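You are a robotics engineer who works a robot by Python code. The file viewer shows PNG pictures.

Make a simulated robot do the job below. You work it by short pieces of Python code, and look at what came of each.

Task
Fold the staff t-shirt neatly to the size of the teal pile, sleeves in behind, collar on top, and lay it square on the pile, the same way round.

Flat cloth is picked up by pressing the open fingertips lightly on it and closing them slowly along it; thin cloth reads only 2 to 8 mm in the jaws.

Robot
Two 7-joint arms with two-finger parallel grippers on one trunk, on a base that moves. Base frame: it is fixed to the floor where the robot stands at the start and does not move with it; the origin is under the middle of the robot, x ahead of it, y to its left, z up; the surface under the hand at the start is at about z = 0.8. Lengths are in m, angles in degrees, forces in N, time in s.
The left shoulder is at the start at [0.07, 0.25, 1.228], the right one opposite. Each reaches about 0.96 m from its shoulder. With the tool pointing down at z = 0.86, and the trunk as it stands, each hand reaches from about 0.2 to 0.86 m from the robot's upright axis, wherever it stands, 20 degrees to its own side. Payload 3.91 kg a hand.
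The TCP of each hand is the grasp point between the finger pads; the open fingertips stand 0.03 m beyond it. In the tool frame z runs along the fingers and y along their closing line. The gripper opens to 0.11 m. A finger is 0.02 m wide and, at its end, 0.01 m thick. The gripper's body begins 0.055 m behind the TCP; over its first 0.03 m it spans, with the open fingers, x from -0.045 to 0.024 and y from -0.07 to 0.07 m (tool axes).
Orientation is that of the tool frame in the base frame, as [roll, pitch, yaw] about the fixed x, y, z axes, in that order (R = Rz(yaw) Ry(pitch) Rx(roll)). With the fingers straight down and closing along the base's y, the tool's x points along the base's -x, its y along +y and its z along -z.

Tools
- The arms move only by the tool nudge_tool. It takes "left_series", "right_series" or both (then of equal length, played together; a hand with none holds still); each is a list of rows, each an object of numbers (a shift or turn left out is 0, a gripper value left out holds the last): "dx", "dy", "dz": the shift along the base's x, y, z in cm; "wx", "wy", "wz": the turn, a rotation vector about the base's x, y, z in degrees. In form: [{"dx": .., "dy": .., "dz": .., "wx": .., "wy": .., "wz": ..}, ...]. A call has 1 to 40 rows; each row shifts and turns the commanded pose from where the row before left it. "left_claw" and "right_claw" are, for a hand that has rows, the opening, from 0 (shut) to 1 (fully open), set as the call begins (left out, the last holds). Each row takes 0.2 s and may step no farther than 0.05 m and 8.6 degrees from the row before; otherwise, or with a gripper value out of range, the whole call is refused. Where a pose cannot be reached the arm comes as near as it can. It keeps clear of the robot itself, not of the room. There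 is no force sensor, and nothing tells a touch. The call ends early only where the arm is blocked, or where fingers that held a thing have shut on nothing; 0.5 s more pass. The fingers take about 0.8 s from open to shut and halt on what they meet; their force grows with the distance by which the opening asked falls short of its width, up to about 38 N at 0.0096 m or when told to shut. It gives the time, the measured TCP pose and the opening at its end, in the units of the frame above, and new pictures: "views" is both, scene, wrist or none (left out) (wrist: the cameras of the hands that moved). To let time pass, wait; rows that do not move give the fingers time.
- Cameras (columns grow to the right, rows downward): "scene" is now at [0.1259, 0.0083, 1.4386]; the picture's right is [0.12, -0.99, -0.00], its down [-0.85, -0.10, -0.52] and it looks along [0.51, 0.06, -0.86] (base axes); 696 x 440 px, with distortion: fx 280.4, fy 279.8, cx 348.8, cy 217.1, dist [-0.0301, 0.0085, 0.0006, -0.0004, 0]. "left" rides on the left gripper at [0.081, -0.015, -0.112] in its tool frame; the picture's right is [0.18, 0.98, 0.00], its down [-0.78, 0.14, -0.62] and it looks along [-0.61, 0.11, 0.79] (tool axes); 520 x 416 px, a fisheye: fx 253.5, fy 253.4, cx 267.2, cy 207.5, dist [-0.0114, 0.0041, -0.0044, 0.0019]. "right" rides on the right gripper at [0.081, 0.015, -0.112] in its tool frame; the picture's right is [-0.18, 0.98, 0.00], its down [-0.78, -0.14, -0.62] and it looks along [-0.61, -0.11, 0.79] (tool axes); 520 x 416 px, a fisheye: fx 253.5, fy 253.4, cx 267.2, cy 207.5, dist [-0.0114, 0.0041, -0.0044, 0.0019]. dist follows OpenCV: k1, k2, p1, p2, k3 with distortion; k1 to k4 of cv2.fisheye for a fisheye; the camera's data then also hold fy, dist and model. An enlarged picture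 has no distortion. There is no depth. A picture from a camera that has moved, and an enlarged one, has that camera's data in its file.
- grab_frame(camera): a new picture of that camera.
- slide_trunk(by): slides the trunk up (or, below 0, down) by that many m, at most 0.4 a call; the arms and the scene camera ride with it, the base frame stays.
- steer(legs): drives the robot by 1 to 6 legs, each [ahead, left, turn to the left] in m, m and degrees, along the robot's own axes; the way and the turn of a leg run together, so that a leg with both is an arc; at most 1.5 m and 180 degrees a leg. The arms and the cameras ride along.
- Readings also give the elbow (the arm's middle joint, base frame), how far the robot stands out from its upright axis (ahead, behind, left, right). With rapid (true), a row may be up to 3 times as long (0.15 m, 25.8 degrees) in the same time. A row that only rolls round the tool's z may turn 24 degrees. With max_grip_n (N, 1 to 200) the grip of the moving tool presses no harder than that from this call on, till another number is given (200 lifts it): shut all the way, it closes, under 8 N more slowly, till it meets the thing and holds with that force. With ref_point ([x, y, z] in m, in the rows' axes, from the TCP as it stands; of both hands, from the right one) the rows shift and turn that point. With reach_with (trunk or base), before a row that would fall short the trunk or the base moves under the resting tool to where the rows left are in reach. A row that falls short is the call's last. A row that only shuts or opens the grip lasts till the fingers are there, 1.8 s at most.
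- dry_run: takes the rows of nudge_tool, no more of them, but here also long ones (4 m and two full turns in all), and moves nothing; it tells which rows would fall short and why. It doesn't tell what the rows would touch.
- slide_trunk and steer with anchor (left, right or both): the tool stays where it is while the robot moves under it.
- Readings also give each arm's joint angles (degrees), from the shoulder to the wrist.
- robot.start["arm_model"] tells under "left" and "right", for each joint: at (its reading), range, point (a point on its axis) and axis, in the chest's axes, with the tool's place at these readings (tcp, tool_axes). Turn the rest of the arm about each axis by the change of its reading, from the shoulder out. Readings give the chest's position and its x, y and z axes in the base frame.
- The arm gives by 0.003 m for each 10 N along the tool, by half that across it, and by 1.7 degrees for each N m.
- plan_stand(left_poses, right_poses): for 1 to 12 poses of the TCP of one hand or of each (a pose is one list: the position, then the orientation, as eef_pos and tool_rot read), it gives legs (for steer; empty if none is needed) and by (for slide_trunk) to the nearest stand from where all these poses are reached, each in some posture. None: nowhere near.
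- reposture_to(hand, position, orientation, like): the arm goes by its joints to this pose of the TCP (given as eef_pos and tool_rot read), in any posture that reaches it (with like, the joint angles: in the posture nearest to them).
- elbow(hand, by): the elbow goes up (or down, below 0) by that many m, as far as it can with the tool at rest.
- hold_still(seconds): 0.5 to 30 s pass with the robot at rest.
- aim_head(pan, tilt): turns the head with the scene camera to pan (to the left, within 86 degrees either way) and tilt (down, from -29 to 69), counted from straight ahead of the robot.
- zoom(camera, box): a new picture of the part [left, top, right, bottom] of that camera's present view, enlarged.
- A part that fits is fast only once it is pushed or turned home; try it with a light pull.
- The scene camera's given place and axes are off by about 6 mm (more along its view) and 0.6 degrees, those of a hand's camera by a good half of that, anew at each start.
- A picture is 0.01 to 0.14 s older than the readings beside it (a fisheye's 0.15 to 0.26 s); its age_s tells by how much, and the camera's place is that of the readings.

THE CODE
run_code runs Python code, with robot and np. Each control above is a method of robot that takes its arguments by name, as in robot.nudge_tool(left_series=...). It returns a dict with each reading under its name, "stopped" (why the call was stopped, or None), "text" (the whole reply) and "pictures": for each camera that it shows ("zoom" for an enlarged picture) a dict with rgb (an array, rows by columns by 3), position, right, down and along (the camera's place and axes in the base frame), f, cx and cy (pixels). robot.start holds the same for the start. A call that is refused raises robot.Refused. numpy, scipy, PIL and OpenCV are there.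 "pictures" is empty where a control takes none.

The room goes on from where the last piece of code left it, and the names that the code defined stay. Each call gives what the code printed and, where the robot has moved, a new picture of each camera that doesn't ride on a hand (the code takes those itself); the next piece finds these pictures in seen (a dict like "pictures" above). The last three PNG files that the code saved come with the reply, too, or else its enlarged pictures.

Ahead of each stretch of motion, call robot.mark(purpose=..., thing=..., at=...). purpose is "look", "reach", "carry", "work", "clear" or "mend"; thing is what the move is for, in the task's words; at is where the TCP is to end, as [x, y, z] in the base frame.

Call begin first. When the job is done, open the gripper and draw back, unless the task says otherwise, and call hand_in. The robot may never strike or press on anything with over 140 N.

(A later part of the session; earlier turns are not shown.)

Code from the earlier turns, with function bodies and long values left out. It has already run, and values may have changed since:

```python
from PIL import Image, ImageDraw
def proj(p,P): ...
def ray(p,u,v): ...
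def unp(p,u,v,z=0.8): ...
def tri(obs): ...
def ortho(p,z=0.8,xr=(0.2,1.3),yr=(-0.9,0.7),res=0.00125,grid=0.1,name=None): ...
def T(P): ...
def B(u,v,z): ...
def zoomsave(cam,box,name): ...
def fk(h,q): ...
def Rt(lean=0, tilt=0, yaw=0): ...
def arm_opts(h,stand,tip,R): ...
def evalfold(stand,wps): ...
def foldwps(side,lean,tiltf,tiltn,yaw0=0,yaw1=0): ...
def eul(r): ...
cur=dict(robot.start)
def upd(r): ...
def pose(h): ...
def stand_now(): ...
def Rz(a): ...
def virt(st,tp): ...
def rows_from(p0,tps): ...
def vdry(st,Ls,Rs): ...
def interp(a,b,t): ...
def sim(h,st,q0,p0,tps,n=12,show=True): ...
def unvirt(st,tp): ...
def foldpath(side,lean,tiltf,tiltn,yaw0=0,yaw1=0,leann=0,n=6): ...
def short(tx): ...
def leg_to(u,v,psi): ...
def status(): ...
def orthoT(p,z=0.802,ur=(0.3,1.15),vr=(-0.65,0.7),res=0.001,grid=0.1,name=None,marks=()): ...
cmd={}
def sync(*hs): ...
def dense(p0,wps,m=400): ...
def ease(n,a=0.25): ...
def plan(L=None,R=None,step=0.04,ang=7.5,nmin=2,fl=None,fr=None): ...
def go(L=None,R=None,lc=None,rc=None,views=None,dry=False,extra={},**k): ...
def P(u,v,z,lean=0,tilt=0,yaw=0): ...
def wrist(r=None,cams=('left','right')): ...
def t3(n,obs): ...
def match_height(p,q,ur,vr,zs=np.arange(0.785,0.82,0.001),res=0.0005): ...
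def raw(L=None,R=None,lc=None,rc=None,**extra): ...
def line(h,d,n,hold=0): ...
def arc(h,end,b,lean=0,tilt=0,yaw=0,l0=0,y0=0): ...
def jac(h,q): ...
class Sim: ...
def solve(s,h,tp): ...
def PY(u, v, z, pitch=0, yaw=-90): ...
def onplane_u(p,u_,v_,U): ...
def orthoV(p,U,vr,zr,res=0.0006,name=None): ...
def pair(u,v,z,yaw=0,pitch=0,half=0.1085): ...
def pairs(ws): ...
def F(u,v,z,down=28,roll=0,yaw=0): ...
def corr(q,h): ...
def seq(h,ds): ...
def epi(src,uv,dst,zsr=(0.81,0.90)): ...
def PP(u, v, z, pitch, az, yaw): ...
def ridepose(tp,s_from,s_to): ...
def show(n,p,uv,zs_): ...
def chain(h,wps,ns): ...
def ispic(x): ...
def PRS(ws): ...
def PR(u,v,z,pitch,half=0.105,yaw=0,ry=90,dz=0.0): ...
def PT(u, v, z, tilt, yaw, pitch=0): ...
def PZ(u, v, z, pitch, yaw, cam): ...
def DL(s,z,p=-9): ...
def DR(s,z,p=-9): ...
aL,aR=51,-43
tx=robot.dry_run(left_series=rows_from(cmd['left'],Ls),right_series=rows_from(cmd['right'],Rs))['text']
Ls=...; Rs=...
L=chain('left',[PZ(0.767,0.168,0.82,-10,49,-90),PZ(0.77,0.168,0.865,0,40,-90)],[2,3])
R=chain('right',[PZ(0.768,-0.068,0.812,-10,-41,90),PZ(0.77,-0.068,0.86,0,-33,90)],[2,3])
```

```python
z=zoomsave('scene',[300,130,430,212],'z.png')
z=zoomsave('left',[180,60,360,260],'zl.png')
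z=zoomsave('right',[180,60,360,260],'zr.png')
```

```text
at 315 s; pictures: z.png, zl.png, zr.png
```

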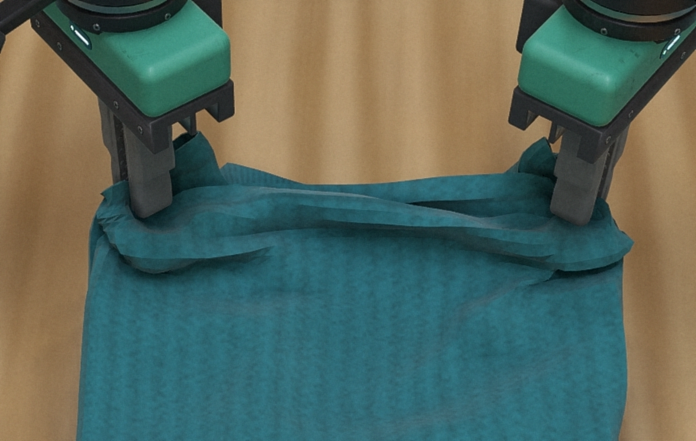

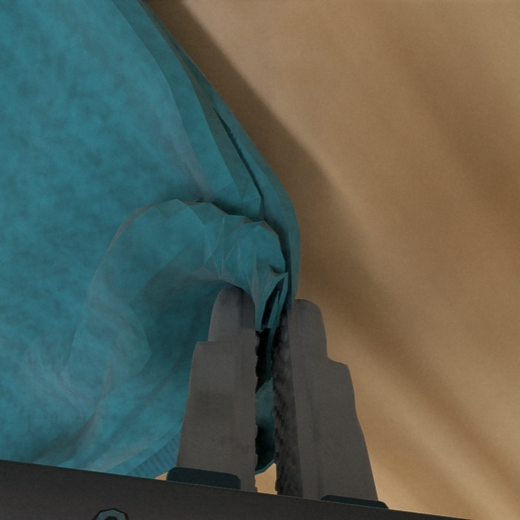

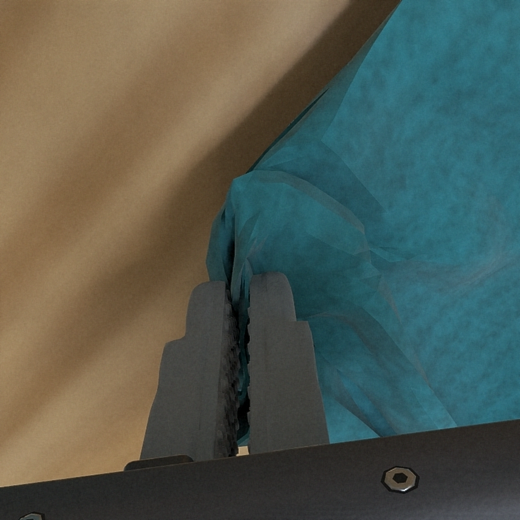

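```python
def PA(u,v,z,pitch,half,aL_,aR_,yaw=0,dz=0.0):
    M=Rz(yaw); c=np.array([u,v,z],float)
    l=c+M@[0,half,dz]; r=c+M@[0,-half,-dz]
    return (PZ(*l,pitch,aL_+yaw,-90),PZ(*r,pitch,aR_+yaw,90))
def PAS(ws): 
    ps=[PA(*w) if not isinstance(w,dict) else PA(**w) for w in ws]
    return dict(L=[p[0] for p in ps],R=[p[1] for p in ps])
S=Sim()
S.move('lift',**PAS([(0.785,0.05,0.96,18,0.118,15,-12),(0.78,0.05,1.10,40,0.118,-12,8),(0.80,0.05,1.20,52,0.118,-25,20)]))
S.move('turn',st=(0.10,0.03,-22,0),ride=('left','right'))
S.move('over',**PAS([(0.95,-0.345,1.17,60,0.118,-25,20,-2.5)]))
S.move('lay1',**PAS([(0.90,-0.343,1.12,60,0.118,-25,20,-2.5)]))
S.move('lay2',**PAS([(0.77,-0.338,1.04,62,0.118,-25,20,-2.5)]))
S.move('lay3',**PAS([(0.67,-0.334,0.86,62,0.118,-30,25,-2.5)]))
S.move('out',**PAS([(0.60,-0.334,0.86,62,0.145,-30,25,-2.5)]))
```

```text
lift [ 0.09  0.05 -1.1  -0.  ]
    l [104  44 -92 105  66 -55 -43] tip [0.8  0.17 1.2 ] elb [0.45 0.56 1.3 ] vext 0.558 err 0.0
    r [  90   39  -74  104 -123   68  137] tip [ 0.8  -0.07  1.2 ] elb [ 0.47 -0.44  1.23] vext -0.44 err 0.0
turn [  0.1    0.03 -22.     0.  ]
    l [104  44 -92 105  66 -55 -43] tip [ 0.81 -0.12  1.2 ] elb [0.63 0.37 1.3 ] vext 0.547 err 0.0
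    r [  90   39  -74  104 -123   68  137] tip [ 0.72 -0.34  1.2 ] elb [ 0.28 -0.57  1.23] vext -0.565 err 0.0
over [  0.1    0.03 -22.     0.  ]
    l [ 97  20 -94  70  47 -52 -28] tip [ 0.96 -0.23  1.17] elb [0.65 0.21 1.27] vext 0.361 err 0.0
    r [ 87  13 -61  28 -85  49  53] tip [ 0.94 -0.46  1.17] elb [ 0.41 -0.44  1.22] vext -0.564 err 0.0
lay1 [  0.1    0.03 -22.     0.  ]
    l [ 94  23 -96  81  38 -56 -17] tip [ 0.91 -0.23  1.12] elb [0.65 0.22 1.25] vext 0.223 err 0.0
    r [ 79  25 -65  52 -90  43  66] tip [ 0.89 -0.46  1.12] elb [ 0.35 -0.51  1.17] vext -0.506 err 0.0
lay2 [  0.1    0.03 -22.     0.  ]
    l [ 87  24 -99 102  22 -71   1] tip [ 0.78 -0.22  1.04] elb [0.65 0.23 1.21] vext 0.234 err 0.0
    r [  67   46  -67   85 -100   32   83] tip [ 0.76 -0.46  1.04] elb [ 0.22 -0.58  1.12] vext -0.582 err 0.0
lay3 [  0.1    0.03 -22.     0.  ]
    l [  70   20 -109  104   -1  -73   13] tip [ 0.68 -0.22  0.86] elb [0.63 0.21 1.09] vext 0.23 err 0.0
    r [ 46  52 -67  89 -83  18  54] tip [ 0.66 -0.45  0.86] elb [ 0.13 -0.58  1.06] vext -0.588 err 0.0
out [  0.1    0.03 -22.     0.  ]
    l [  67   20 -111  113   -5  -84   15] tip [ 0.61 -0.19  0.86] elb [0.62 0.22 1.08] vext 0.217 err 0.0
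    r [ 37  62 -61  96 -73  17  43] tip [ 0.59 -0.48  0.86] elb [ 0.06 -0.59  1.07] vext -0.595 err 0.0
at 315 s; pictures: none, as the robot has not moved
```

```python
for st in [(0.10,0.08,-22,0),(0.11,0.09,-26,0),(0.09,0.07,-19,0)]:
    S=Sim()
    S.move('lift',**PAS([(0.785,0.05,0.96,15,0.118,15,-12),(0.80,0.045,1.10,35,0.118,-5,3),(0.84,0.03,1.20,48,0.118,-15,12)]))
    S.move('turn',st=st,ride=('left','right'))
    S.move('over',**PAS([(0.94,-0.345,1.16,60,0.118,-28,12,-2.5)]))
    S.move('lay2',**PAS([(0.89,-0.343,1.12,60,0.118,-28,12,-2.5),(0.77,-0.338,1.04,62,0.118,-28,15,-2.5)]))
    S.move('lay3',**PAS([(0.67,-0.334,0.86,62,0.118,-35,22,-2.5)]))
    S.move('out',**PAS([(0.60,-0.334,0.86,62,0.145,-35,22,-2.5)]))
    print()
```

```text
lift [ 0.09  0.05 -1.1  -0.  ]
    l [104  35 -92  95  65 -64 -36] tip [0.84 0.15 1.2 ] elb [0.49 0.51 1.31] vext 0.507 err 0.0
    r [  91   35  -74   95 -122   73  137] tip [ 0.84 -0.09  1.2 ] elb [ 0.48 -0.42  1.24] vext -0.417 err 0.0
turn [  0.1    0.08 -22.     0.  ]
    l [104  35 -92  95  65 -64 -36] tip [ 0.84 -0.1   1.2 ] elb [0.64 0.36 1.31] vext 0.497 err 0.0
    r [  91   35  -74   95 -122   73  137] tip [ 0.75 -0.32  1.2 ] elb [ 0.3  -0.5   1.24] vext -0.499 err 0.0
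over [  0.1    0.08 -22.     0.  ]
    l [ 96  14 -94  64  48 -49 -30] tip [ 0.95 -0.23  1.16] elb [0.65 0.21 1.27] vext 0.35 err 0.0
    r [ 86  17 -62  32 -91  45  62] tip [ 0.93 -0.46  1.16] elb [ 0.39 -0.41  1.21] vext -0.499 err 0.0
lay2 [  0.1    0.08 -22.     0.  ]
    l [ 87  18 -99  96  23 -67  -1] tip [ 0.78 -0.22  1.04] elb [0.65 0.24 1.21] vext 0.243 err 0.0
    r [  66   47  -66   82 -100   32   83] tip [ 0.76 -0.46  1.04] elb [ 0.21 -0.54  1.12] vext -0.536 err 0.0
lay3 [  0.1    0.08 -22.     0.  ]
    l [  71   15 -109   97    0  -67   11] tip [ 0.68 -0.22  0.86] elb [0.63 0.23 1.1 ] vext 0.241 err 0.0
    r [ 43  53 -61  84 -77  21  46] tip [ 0.66 -0.45  0.86] elb [ 0.12 -0.53  1.05] vext -0.54 err 0.0
out [  0.1    0.08 -22.     0.  ]
    l [  68   16 -110  108   -3  -77   13] tip [ 0.61 -0.19  0.86] elb [0.62 0.24 1.08] vext 0.237 err 0.0
    r [ 34  61 -54  91 -67  21  37] tip [ 0.59 -0.48  0.86] elb [ 0.05 -0.54  1.07] vext -0.542 err 0.0

lift [ 0.09  0.05 -1.1  -0.  ]
    l [104  35 -92  95  65 -64 -36] tip [0.84 0.15 1.2 ] elb [0.49 0.51 1.31] vext 0.507 err 0.0
    r [  91   35  -74   95 -122   73  137] tip [ 0.84 -0.09  1.2 ] elb [ 0.48 -0.42  1.24] vext -0.417 err 0.0
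turn [  0.11   0.09 -26.     0.  ]
    l [104  35 -92  95  65 -64 -36] tip [ 0.83 -0.14  1.2 ] elb [0.67 0.33 1.31] vext 0.495 err 0.0
    r [  91   35  -74   95 -122   73  137] tip [ 0.74 -0.35  1.2 ] elb [ 0.27 -0.5   1.24] vext -0.502 err 0.0
over [  0.11   0.09 -26.     0.  ]
    l [ 96  20 -95  70  45 -52 -26] tip [ 0.95 -0.23  1.16] elb [0.67 0.22 1.27] vext 0.324 err 0.0
    r [ 88   9 -59  21 -88  46  53] tip [ 0.93 -0.46  1.16] elb [ 0.4  -0.38  1.22] vext -0.501 err 0.0
lay2 [  0.11   0.09 -26.     0.  ]
    l [  87   22 -100   99   22  -71    1] tip [ 0.78 -0.22  1.04] elb [0.68 0.24 1.21] vext 0.242 err 0.0
    r [ 67  42 -65  79 -98  34  78] tip [ 0.76 -0.46  1.04] elb [ 0.21 -0.52  1.12] vext -0.518 err 0.0
lay3 [  0.11   0.09 -26.     0.  ]
    l [  71   18 -109  100    0  -70   13] tip [ 0.68 -0.22  0.86] elb [0.65 0.22 1.1 ] vext 0.236 err 0.0
    r [ 44  48 -59  81 -77  25  44] tip [ 0.66 -0.45  0.86] elb [ 0.12 -0.51  1.04] vext -0.521 err 0.0
out [  0.11   0.09 -26.     0.  ]
    l [  69   18 -111  110   -3  -81   15] tip [ 0.61 -0.19  0.86] elb [0.65 0.22 1.08] vext 0.223 err 0.0
    r [ 36  57 -54  88 -70  25  36] tip [ 0.59 -0.48  0.86] elb [ 0.05 -0.52  1.05] vext -0.521 err 0.0

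lift [ 0.09  0.05 -1.1  -0.  ]
    l [104  35 -92  95  65 -64 -36] tip [0.84 0.15 1.2 ] elb [0.49 0.51 1.31] vext 0.507 err 0.0
    r [  91   35  -74   95 -122   73  137] tip [ 0.84 -0.09  1.2 ] elb [ 0.48 -0.42  1.24] vext -0.417 err 0.0
turn [  0.09   0.07 -19.     0.  ]
    l [104  35 -92  95  65 -64 -36] tip [ 0.84 -0.07  1.2 ] elb [0.61 0.38 1.31] vext 0.497 err 0.0
    r [  91   35  -74   95 -122   73  137] tip [ 0.76 -0.3   1.2 ] elb [ 0.32 -0.5   1.24] vext -0.498 err 0.0
over [  0.09   0.07 -19.     0.  ]
    l [ 95  10 -94  59  50 -47 -33] tip [ 0.95 -0.23  1.16] elb [0.62 0.21 1.27] vext 0.366 err 0.0
    r [ 85  21 -63  37 -93  44  66] tip [ 0.93 -0.46  1.16] elb [ 0.39 -0.43  1.21] vext -0.5 err 0.0
lay2 [  0.09   0.07 -19.     0.  ]
    l [ 87  16 -99  93  23 -65  -3] tip [ 0.78 -0.22  1.04] elb [0.63 0.24 1.2 ] vext 0.243 err 0.0
    r [  66   51  -66   84 -103   31   87] tip [ 0.76 -0.46  1.04] elb [ 0.21 -0.55  1.13] vext -0.55 err 0.0
lay3 [  0.09   0.07 -19.     0.  ]
    l [  71   14 -108   96    0  -64    9] tip [ 0.68 -0.22  0.86] elb [0.61 0.24 1.09] vext 0.244 err 0.0
    r [ 43  56 -63  86 -77  17  49] tip [ 0.66 -0.45  0.86] elb [ 0.13 -0.55  1.06] vext -0.556 err 0.0
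out [  0.09   0.07 -19.     0.  ]
    l [  68   15 -110  106   -3  -74   11] tip [ 0.61 -0.19  0.86] elb [0.6  0.25 1.08] vext 0.248 err 0.0
    r [ 32  65 -55  93 -66  17  37] tip [ 0.59 -0.48  0.86] elb [ 0.06 -0.56  1.08] vext -0.559 err 0.0
at 315 s; pictures: none, as the robot has not moved
```

```python
r=go(**PAS([(0.785,0.05,0.96,15,0.118,15,-12),(0.79,0.047,1.09,33,0.118,-5,3),(0.82,0.04,1.20,46,0.118,-15,12)]),step=0.03)
status()
print(cur['text'] if 'text' in cur else '')
wrist(cams=['left','right'])
z=zoomsave('scene',[230,0,530,260],'z.png')
```

```text
t 319.1 stand [ 0.086  0.052 -1.1   -0.002]
left tip [0.8186 0.1577 1.2006] z [ 0.69 -0.19 -0.69] y [ 0.67 -0.18  0.72] gap 0.0066 elbow [0.482 0.521 1.313] [105.4, 37.5, -91.2, 99.9, 67.0, -66.3, -34.9]
right tip [ 0.8188 -0.0793  1.1993] z [ 0.7   0.15 -0.7 ] y [-0.68 -0.15 -0.72] gap 0.0048 elbow [ 0.485 -0.42   1.243] [91.9, 34.9, -73.2, 99.0, -121.1, 77.5, 139.9]
time: 0.0
left_eef_pos: [0.6081, 0.2724, 1.0696]
left_tool_rot: [179.7, -0.1, -179.5]
left_finger_gap: 0.11
left_joint angles: [65.0, 41.2, -48.9, 98.1, 73.0, -115.4, 46.7]
left_elbow: [0.357, 0.5022, 1.109]
right_eef_pos: [0.4265, -0.2633, 1.1216]
right_tool_rot: [179.8, 0.0, -180.0]
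right_finger_gap: 0.11
right_joint angles: [99.8, 62.9, -85.6, 130.1, -78.3, 96.8, -111.9]
right_elbow: [0.2671, -0.5971, 1.2639]
trunk travel left (down, up): [-0.663, 0.277]
robot x, y, heading: [0.0021, -0.0, 0.1]
stands out: [0.66, 0.29, 0.59, 0.66]
chest position: [0.0045, -0.0002, 1.228]
chest axes: [[1.0, 0.0, -0.0036], [0.0, 1.0, 0.0002], [0.0036, -0.0002, 1.0]]
head pan, tilt: [7.0, 58.7]
at 320 s; pictures: scene, left.png, right.png, z.png
```

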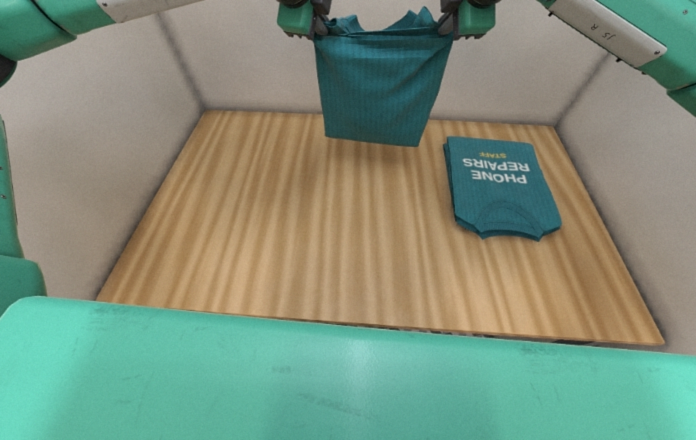

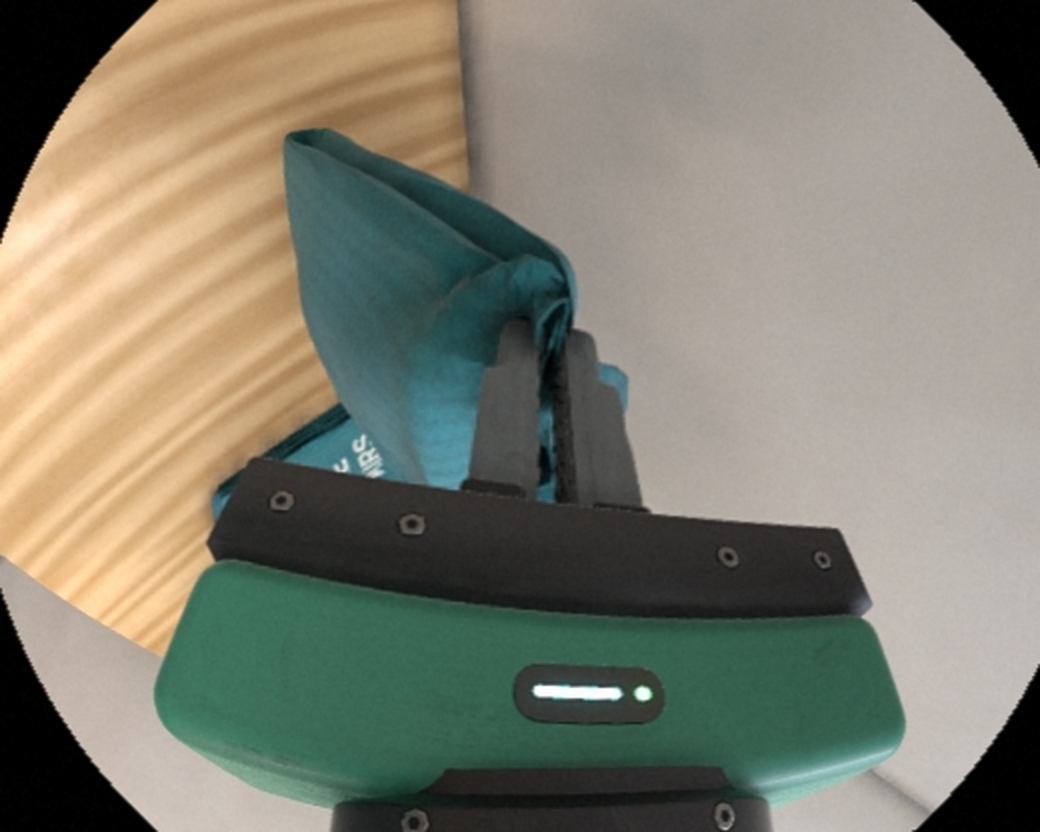

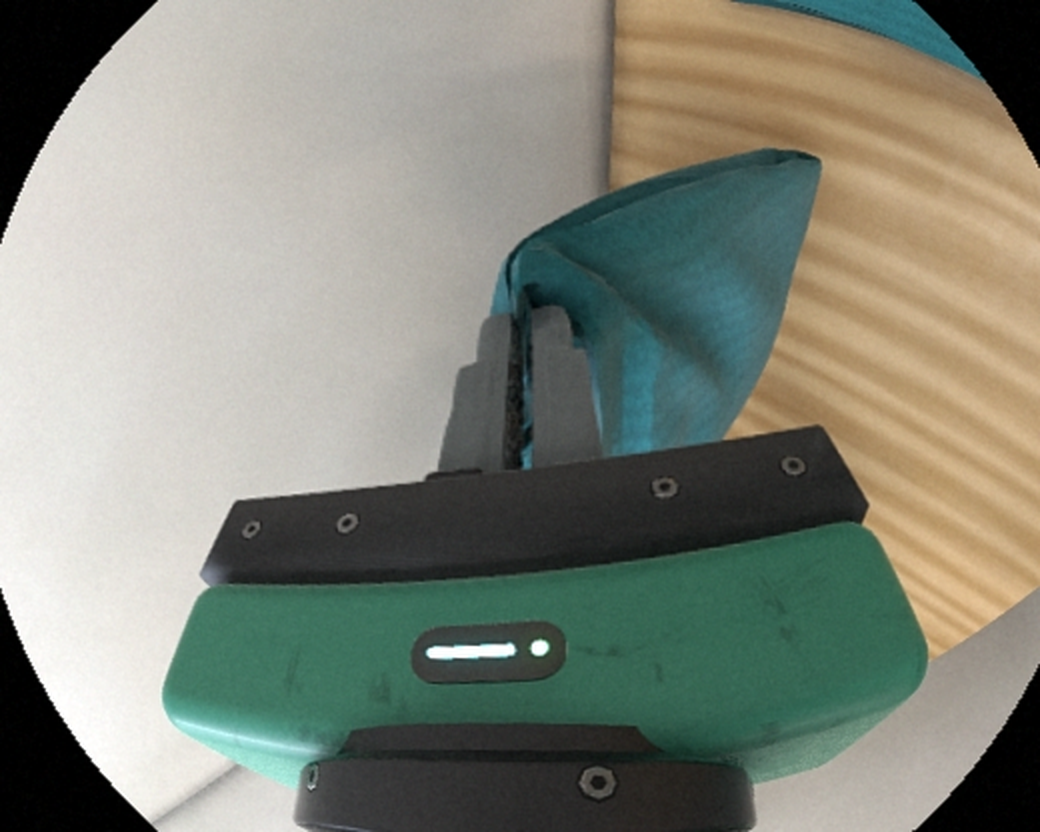

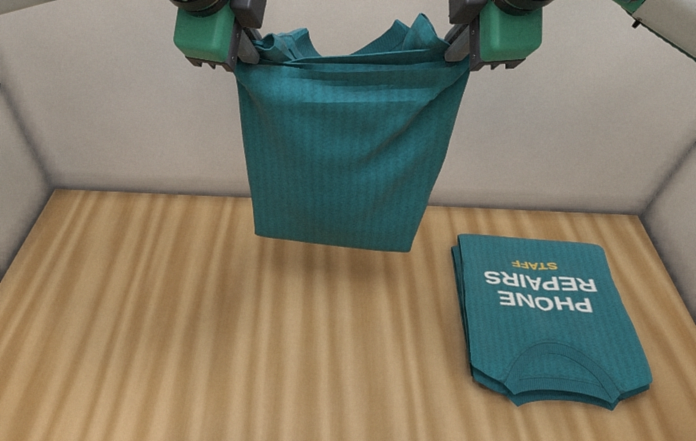

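```python
w=wrist(cams=['left','right'])
sc=robot.grab_frame(camera='scene')['pictures']['scene']
z1=zoomsave('scene',[295,0,475,114],'z1.png')
z2=zoomsave('scene',[420,120,600,250],'z2.png')
orthoT(z2,z=0.832,ur=(0.55,1.02),vr=(-0.55,-0.13),res=0.0006,grid=0.05,name='o.png')
```

```text
at 320 s; pictures: z1.png, z2.png, o.png
```

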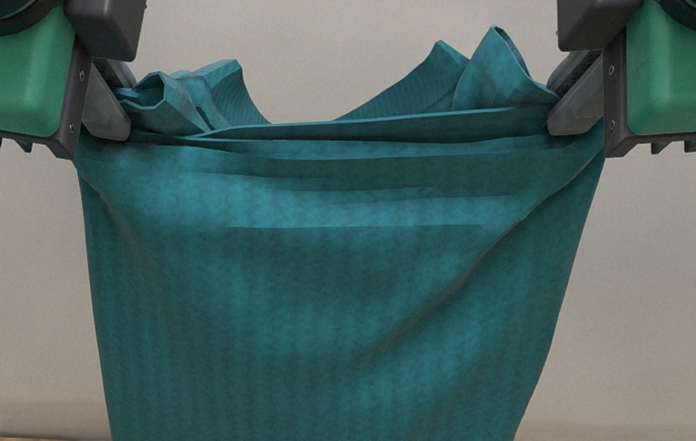

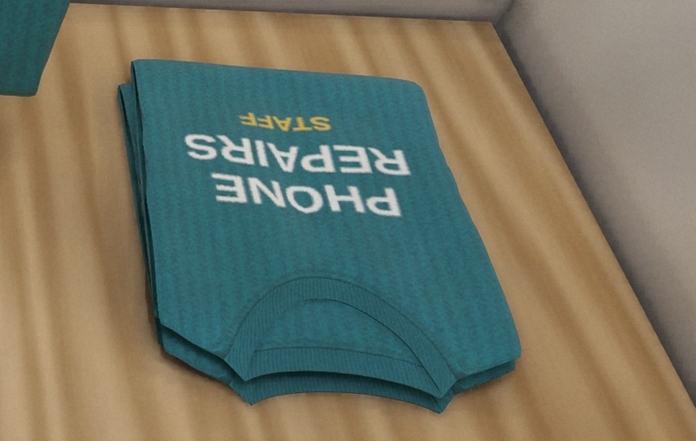

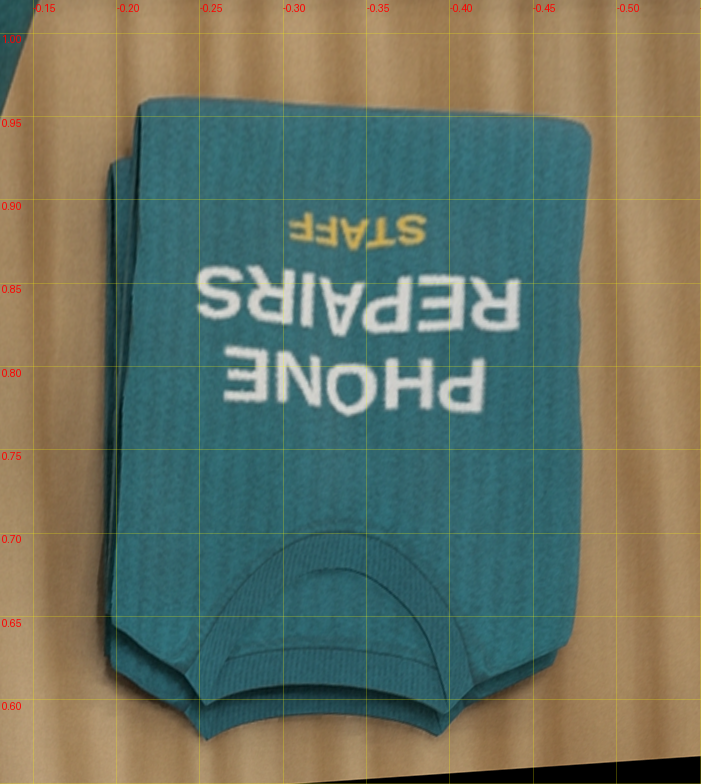

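```python
z3=zoomsave('scene',[295,60,475,174],'z3.png')
```

```text
at 320 s; pictures: z3.png
```

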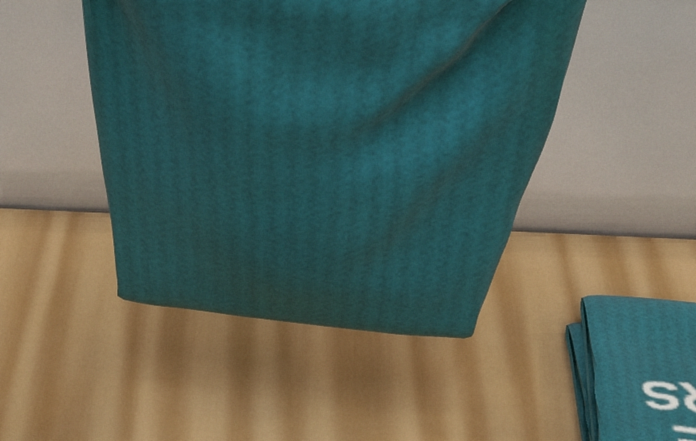

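```python
t3('BL',[(z3,118,296),(corr(w['left'],'left'),148,66)])
t3('BR',[(z3,472,336),(corr(w['right'],'right'),408,78)])
for n,(a,b) in dict(colL=(234,60),colR=(440,42),earL=(155,73),earR=(495,27),fingL=(128,130),fingR=(550,125)).items():
    print(n,[onplane_u(z1,a,b,U).round(3) for U in (0.81,0.83,0.85)])
```

```text
BL [0.8619 0.17   0.8916] [0.0002 0.0002]
BR [ 0.8163 -0.0926  0.9102] [0.0023 0.0023]
colL [array([0.81 , 0.084, 1.224]), array([0.83 , 0.085, 1.217]), array([0.85 , 0.086, 1.21 ])]
colR [array([ 0.81 , -0.014,  1.234]), array([ 0.83 , -0.016,  1.227]), array([ 0.85 , -0.018,  1.22 ])]
earL [array([0.81 , 0.124, 1.218]), array([0.83 , 0.126, 1.21 ]), array([0.85 , 0.128, 1.203])]
earR [array([ 0.81 , -0.038,  1.24 ]), array([ 0.83 , -0.042,  1.234]), array([ 0.85 , -0.045,  1.227])]
fingL [array([0.81 , 0.139, 1.192]), array([0.83 , 0.141, 1.183]), array([0.85 , 0.144, 1.175])]
fingR [array([ 0.81 , -0.075,  1.2  ]), array([ 0.83 , -0.079,  1.192]), array([ 0.85 , -0.084,  1.184])]
at 320 s; pictures: none, as the robot has not moved
```

```python
robot.mark(purpose='carry',thing='folded staff t-shirt, to the teal pile',at=B(0.66,-0.337,0.86).tolist())
leg=leg_to(0.10,0.08,-23); print(leg)
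r=upd(robot.steer(legs=[leg])); print(r['stopped']); sync()
status()
print(r['text'][-700:])
```

```text
[0.008179159298995336, 0.030287770463177942, -21.900000000000002]
None
t 321.6 stand [  0.101   0.082 -22.7    -0.002]
left tip [ 0.8221 -0.0902  1.2002] z [ 0.58 -0.43 -0.69] y [ 0.56 -0.41  0.72] gap 0.0066 elbow [0.641 0.372 1.313] [105.4, 37.5, -91.2, 99.9, 66.9, -66.3, -34.8]
right tip [ 0.7347 -0.3103  1.1998] z [ 0.71 -0.12 -0.7 ] y [-0.69  0.11 -0.72] gap 0.0048 elbow [ 0.3   -0.505  1.244] [92.0, 34.8, -73.2, 99.0, -121.2, 77.7, 140.3]
6
left_eef_pos: [0.7292, -0.3491, 1.221]
left_tool_rot: [133.9, 0.3, 33.4]
left_finger_gap: 0.0066
left_joint angles: [105.4, 37.5, -91.2, 99.9, 66.9, -66.3, -34.8]
left_elbow: [0.7301, 0.1289, 1.3131]
right_eef_pos: [0.5647, -0.5331, 1.2207]
right_tool_rot: [-134.1, -0.3, -119.7]
right_finger_gap: 0.0048
right_joint angles: [92.0, 34.8, -73.2, 99.0, -121.2, 77.7, 140.3]
right_elbow: [0.1079, -0.577, 1.2439]
trunk travel left (down, up): [-0.661, 0.279]
robot x, y, heading: [0.1233, 0.0418, -42.8]
stands out: [0.74, 0.29, 0.55, 0.54]
chest position: [0.1256, 0.0369, 1.2261]
chest axes: [[0.7352, -0.6779, -0.0047], [0.6779, 0.7352, -0.0005], [0.0038, -0.0028, 1.0]]
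head pan, tilt: [5.0, 56.0]
at 322 s; pictures: scene
```

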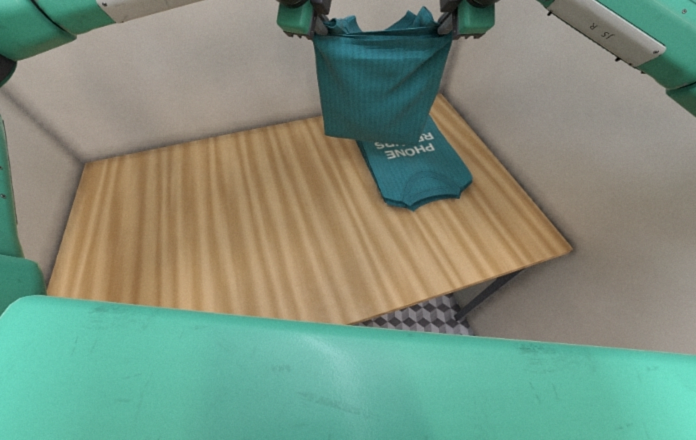

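```python
z2=zoomsave('scene',[340,110,500,220],'z2.png')
orthoT(z2,z=0.832,ur=(0.55,1.02),vr=(-0.55,-0.13),res=0.0006,grid=0.05,name='o.png')
r=go(**PAS([(0.87,-0.29,1.185,54,0.118,-24,12,-10),(0.945,-0.347,1.155,60,0.118,-28,12,-3)]),step=0.025)
status()
w=wrist(cams=['left','right'])
z=zoomsave('scene',[300,0,540,220],'z.png')
```

```text
t 326.4 stand [  0.101   0.082 -22.6    -0.002]
left tip [ 0.9511 -0.2294  1.1545] z [ 0.74 -0.44 -0.5 ] y [ 0.43 -0.26  0.87] gap 0.0066 elbow [0.654 0.219 1.264] [95.6, 16.1, -93.4, 66.7, 46.4, -50.2, -29.6]
right tip [ 0.9399 -0.4658  1.1543] z [ 0.86  0.14 -0.5 ] y [-0.49 -0.07 -0.87] gap 0.0046 elbow [ 0.388 -0.419  1.204] [85.2, 17.0, -60.7, 34.6, -94.1, 44.6, 65.2]
at 327 s; pictures: scene, left.png, right.png, z.png
```

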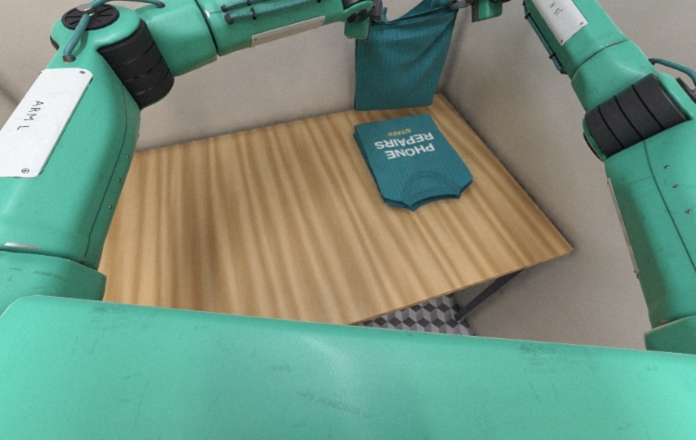

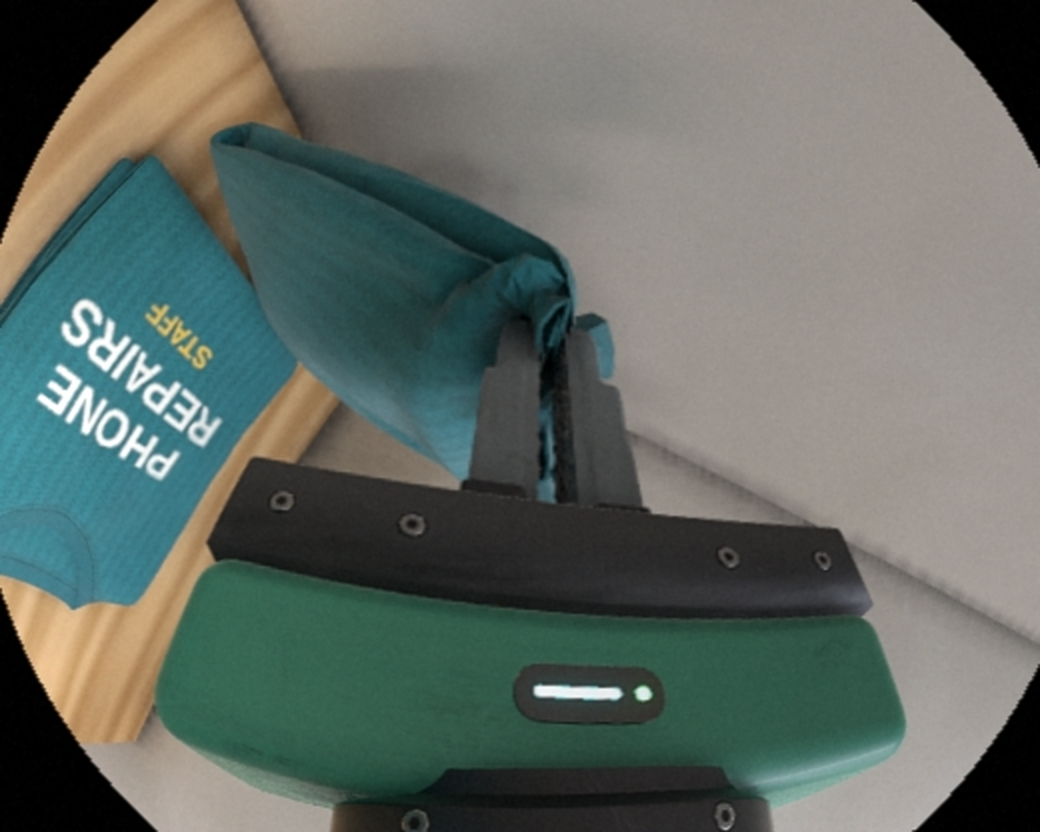

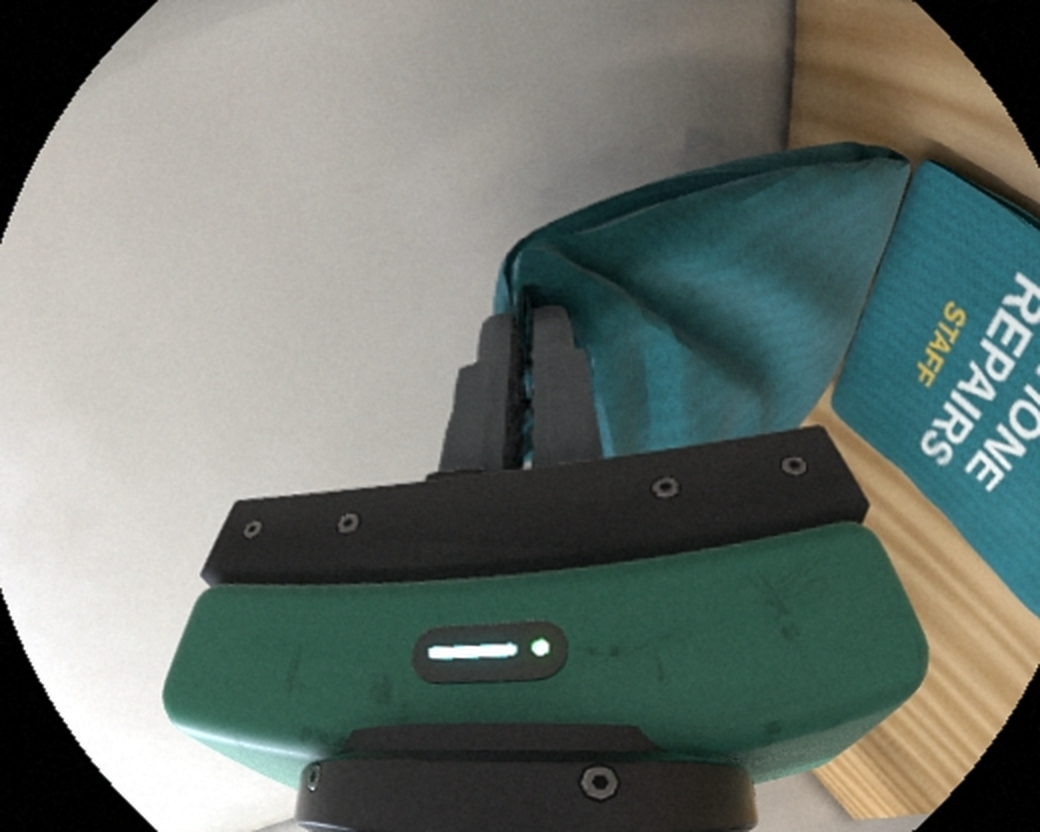

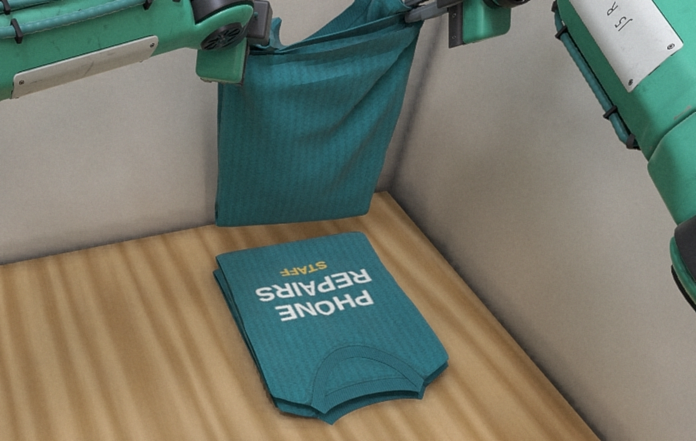

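```python
wl=corr(w['left'],'left'); wr=corr(w['right'],'right')
t3('BL',[(z,216,225),(wl,110,68)])
t3('BR',[(z,368,213),(wr,448,77)])
t3('pile FL',[(z,216,256),(wl,76,78)])
t3('pile FL r',[(z,216,256),(wr,416,203)])
t3('pile FR',[(z,363,232),(wr,463,80)])
t3('pile NR',[(z,448,361),(wl,67,302)])
a=orthoT(z,z=0.832,ur=(0.55,1.05),vr=(-0.55,-0.13),res=0.001,grid=0.05)
b=orthoT(wl,z=0.832,ur=(0.55,1.05),vr=(-0.55,-0.13),res=0.001,grid=0.05)
c=orthoT(wr,z=0.832,ur=(0.55,1.05),vr=(-0.55,-0.13),res=0.001,grid=0.05)
Image.fromarray(np.hstack([np.array(x) for x in (a,b,c)])).save('o.png')
```

```text
BL [ 1.0098 -0.2307  0.8516] [0.0022 0.0022]
BR [ 0.9461 -0.487   0.8663] [0.0023 0.0023]
pile FL [ 0.9669 -0.2156  0.8218] [0.0038 0.0038]
pile FL r [ 0.9581 -0.2189  0.8252] [0.0039 0.0039]
pile FR [ 0.9361 -0.4833  0.8339] [0.0004 0.0004]
pile NR [ 0.6316 -0.4727  0.8259] [0.0009 0.0009]
at 327 s; pictures: o.png
```

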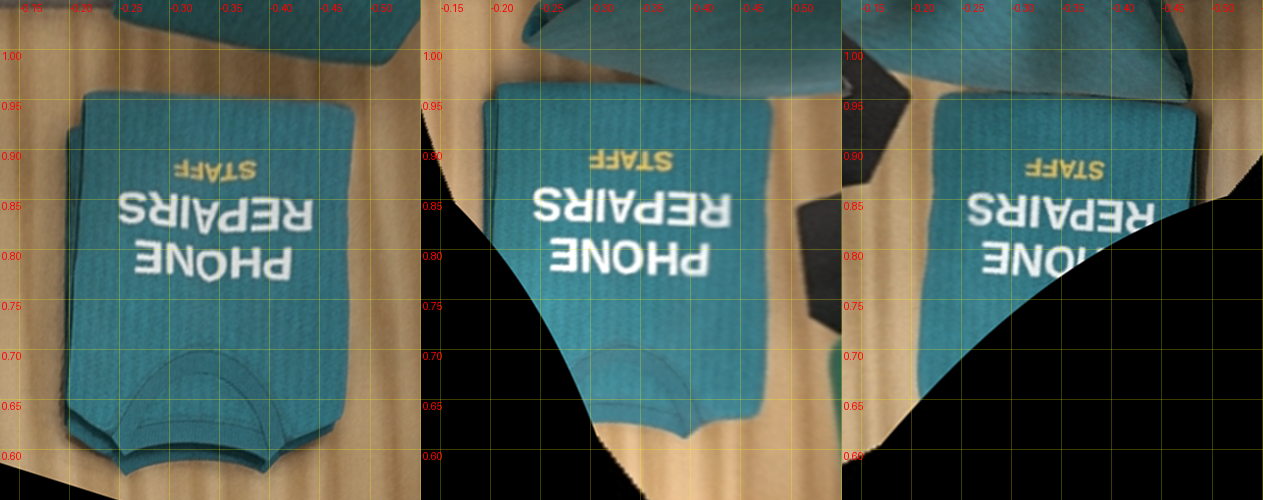

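```python
ws=[(0.938,-0.341,1.125,60,0.118,-28,12,-1,0.004),(0.875,-0.340,1.073,60,0.118,-28,13,0,0.003),(0.79,-0.339,0.99,61,0.118,-30,16,0,0.002),(0.725,-0.338,0.92,62,0.118,-32,20,0,0.002)]
r=go(**PAS(ws),step=0.022)
status()
w=wrist(cams=['left','right'])
z=zoomsave('scene',[320,70,520,230],'z.png')
```

```text
t 332.0 stand [  0.101   0.082 -22.6    -0.003]
left tip [ 0.7241 -0.2203  0.922 ] z [ 0.75 -0.46 -0.47] y [ 0.4  -0.25  0.88] gap 0.0066 elbow [0.646 0.229 1.133] [76.9, 16.8, -104.2, 98.3, 9.2, -70.6, 7.8]
right tip [ 0.7247 -0.4571  0.9185] z [ 0.83  0.3  -0.47] y [-0.44 -0.16 -0.88] gap 0.0046 elbow [ 0.169 -0.527  1.056] [51.1, 47.5, -58.5, 80.2, -84.4, 29.0, 54.9]
at 332 s; pictures: scene, left.png, right.png, z.png
```

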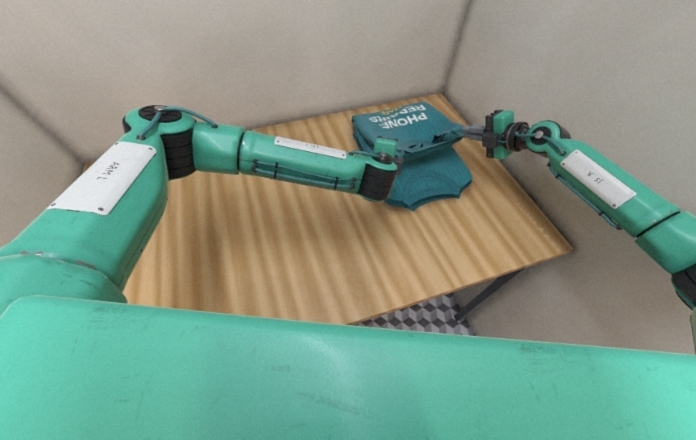

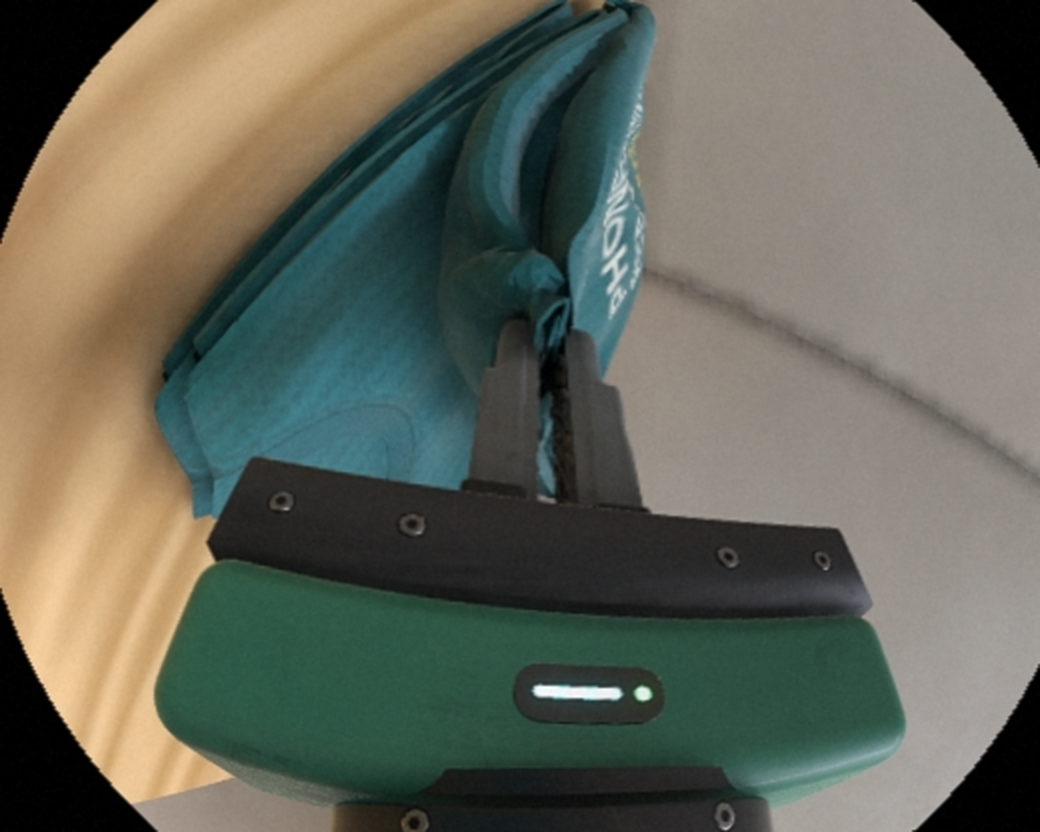

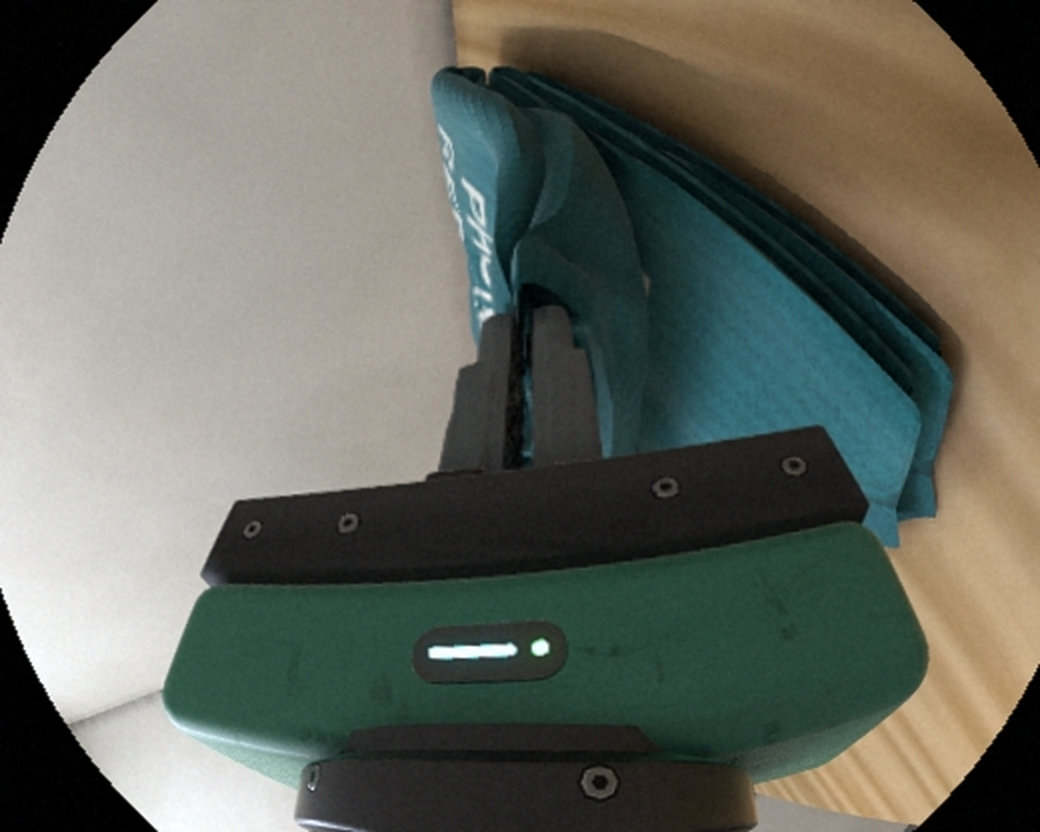

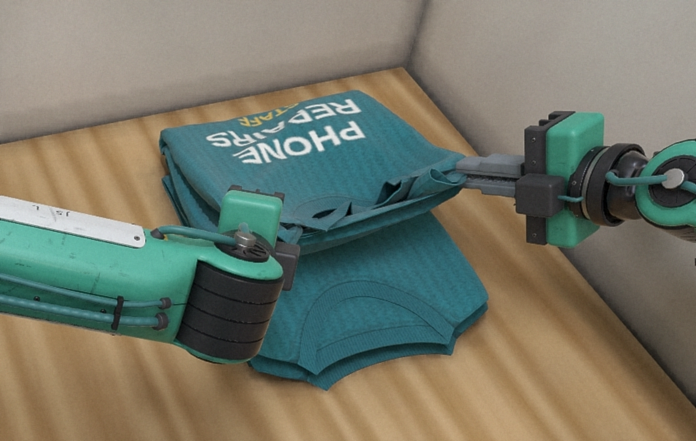

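```python
z=zoomsave('scene',[350,90,470,166],'z.png')
zl=zoomsave('left',[200,0,380,200],'zl.png')
zr=zoomsave('right',[190,10,370,210],'zr.png')
```

```text
at 332 s; pictures: z.png, zl.png, zr.png
```

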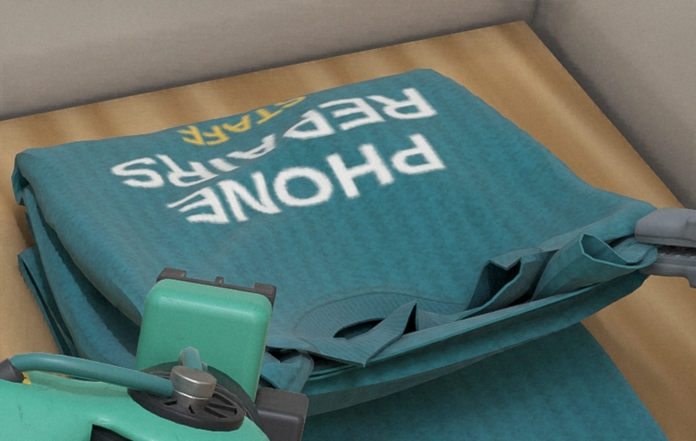

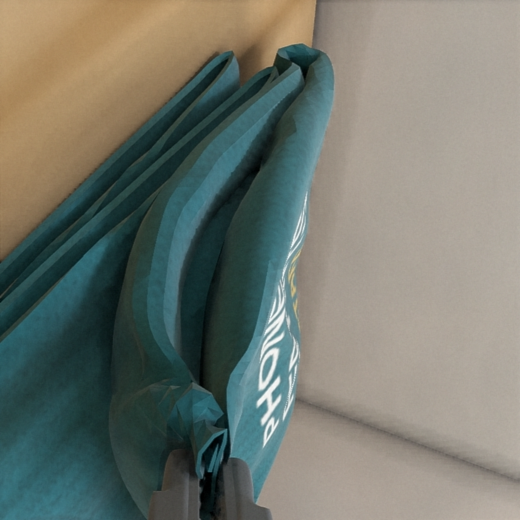

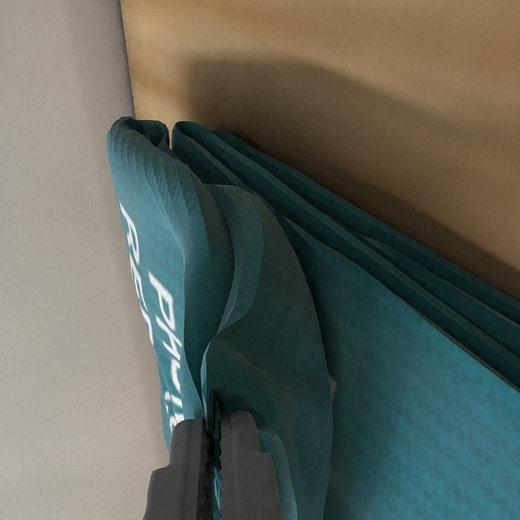

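```python
ws=[(0.690,-0.337,0.888,62,0.119,-33,22,0,0.002),(0.660,-0.336,0.866,63,0.120,-35,24,-1,0.002)]
r=go(**PAS(ws),step=0.015)
status()
w=wrist(cams=['left','right'])
z=zoomsave('scene',[335,95,505,225],'z.png')
```

```text
t 334.2 stand [  0.101   0.082 -22.6    -0.003]
left tip [ 0.6607 -0.2169  0.8687] z [ 0.72 -0.52 -0.46] y [ 0.37 -0.27  0.89] gap 0.0066 elbow [0.633 0.222 1.094] [71.3, 15.2, -108.5, 101.6, 0.2, -73.2, 11.9]
right tip [ 0.6578 -0.457   0.8646] z [ 0.82  0.35 -0.46] y [-0.42 -0.18 -0.89] gap 0.0046 elbow [ 0.11  -0.527  1.033] [38.9, 52.2, -52.7, 84.9, -74.1, 26.6, 39.3]
at 334 s; pictures: scene, left.png, right.png, z.png
```

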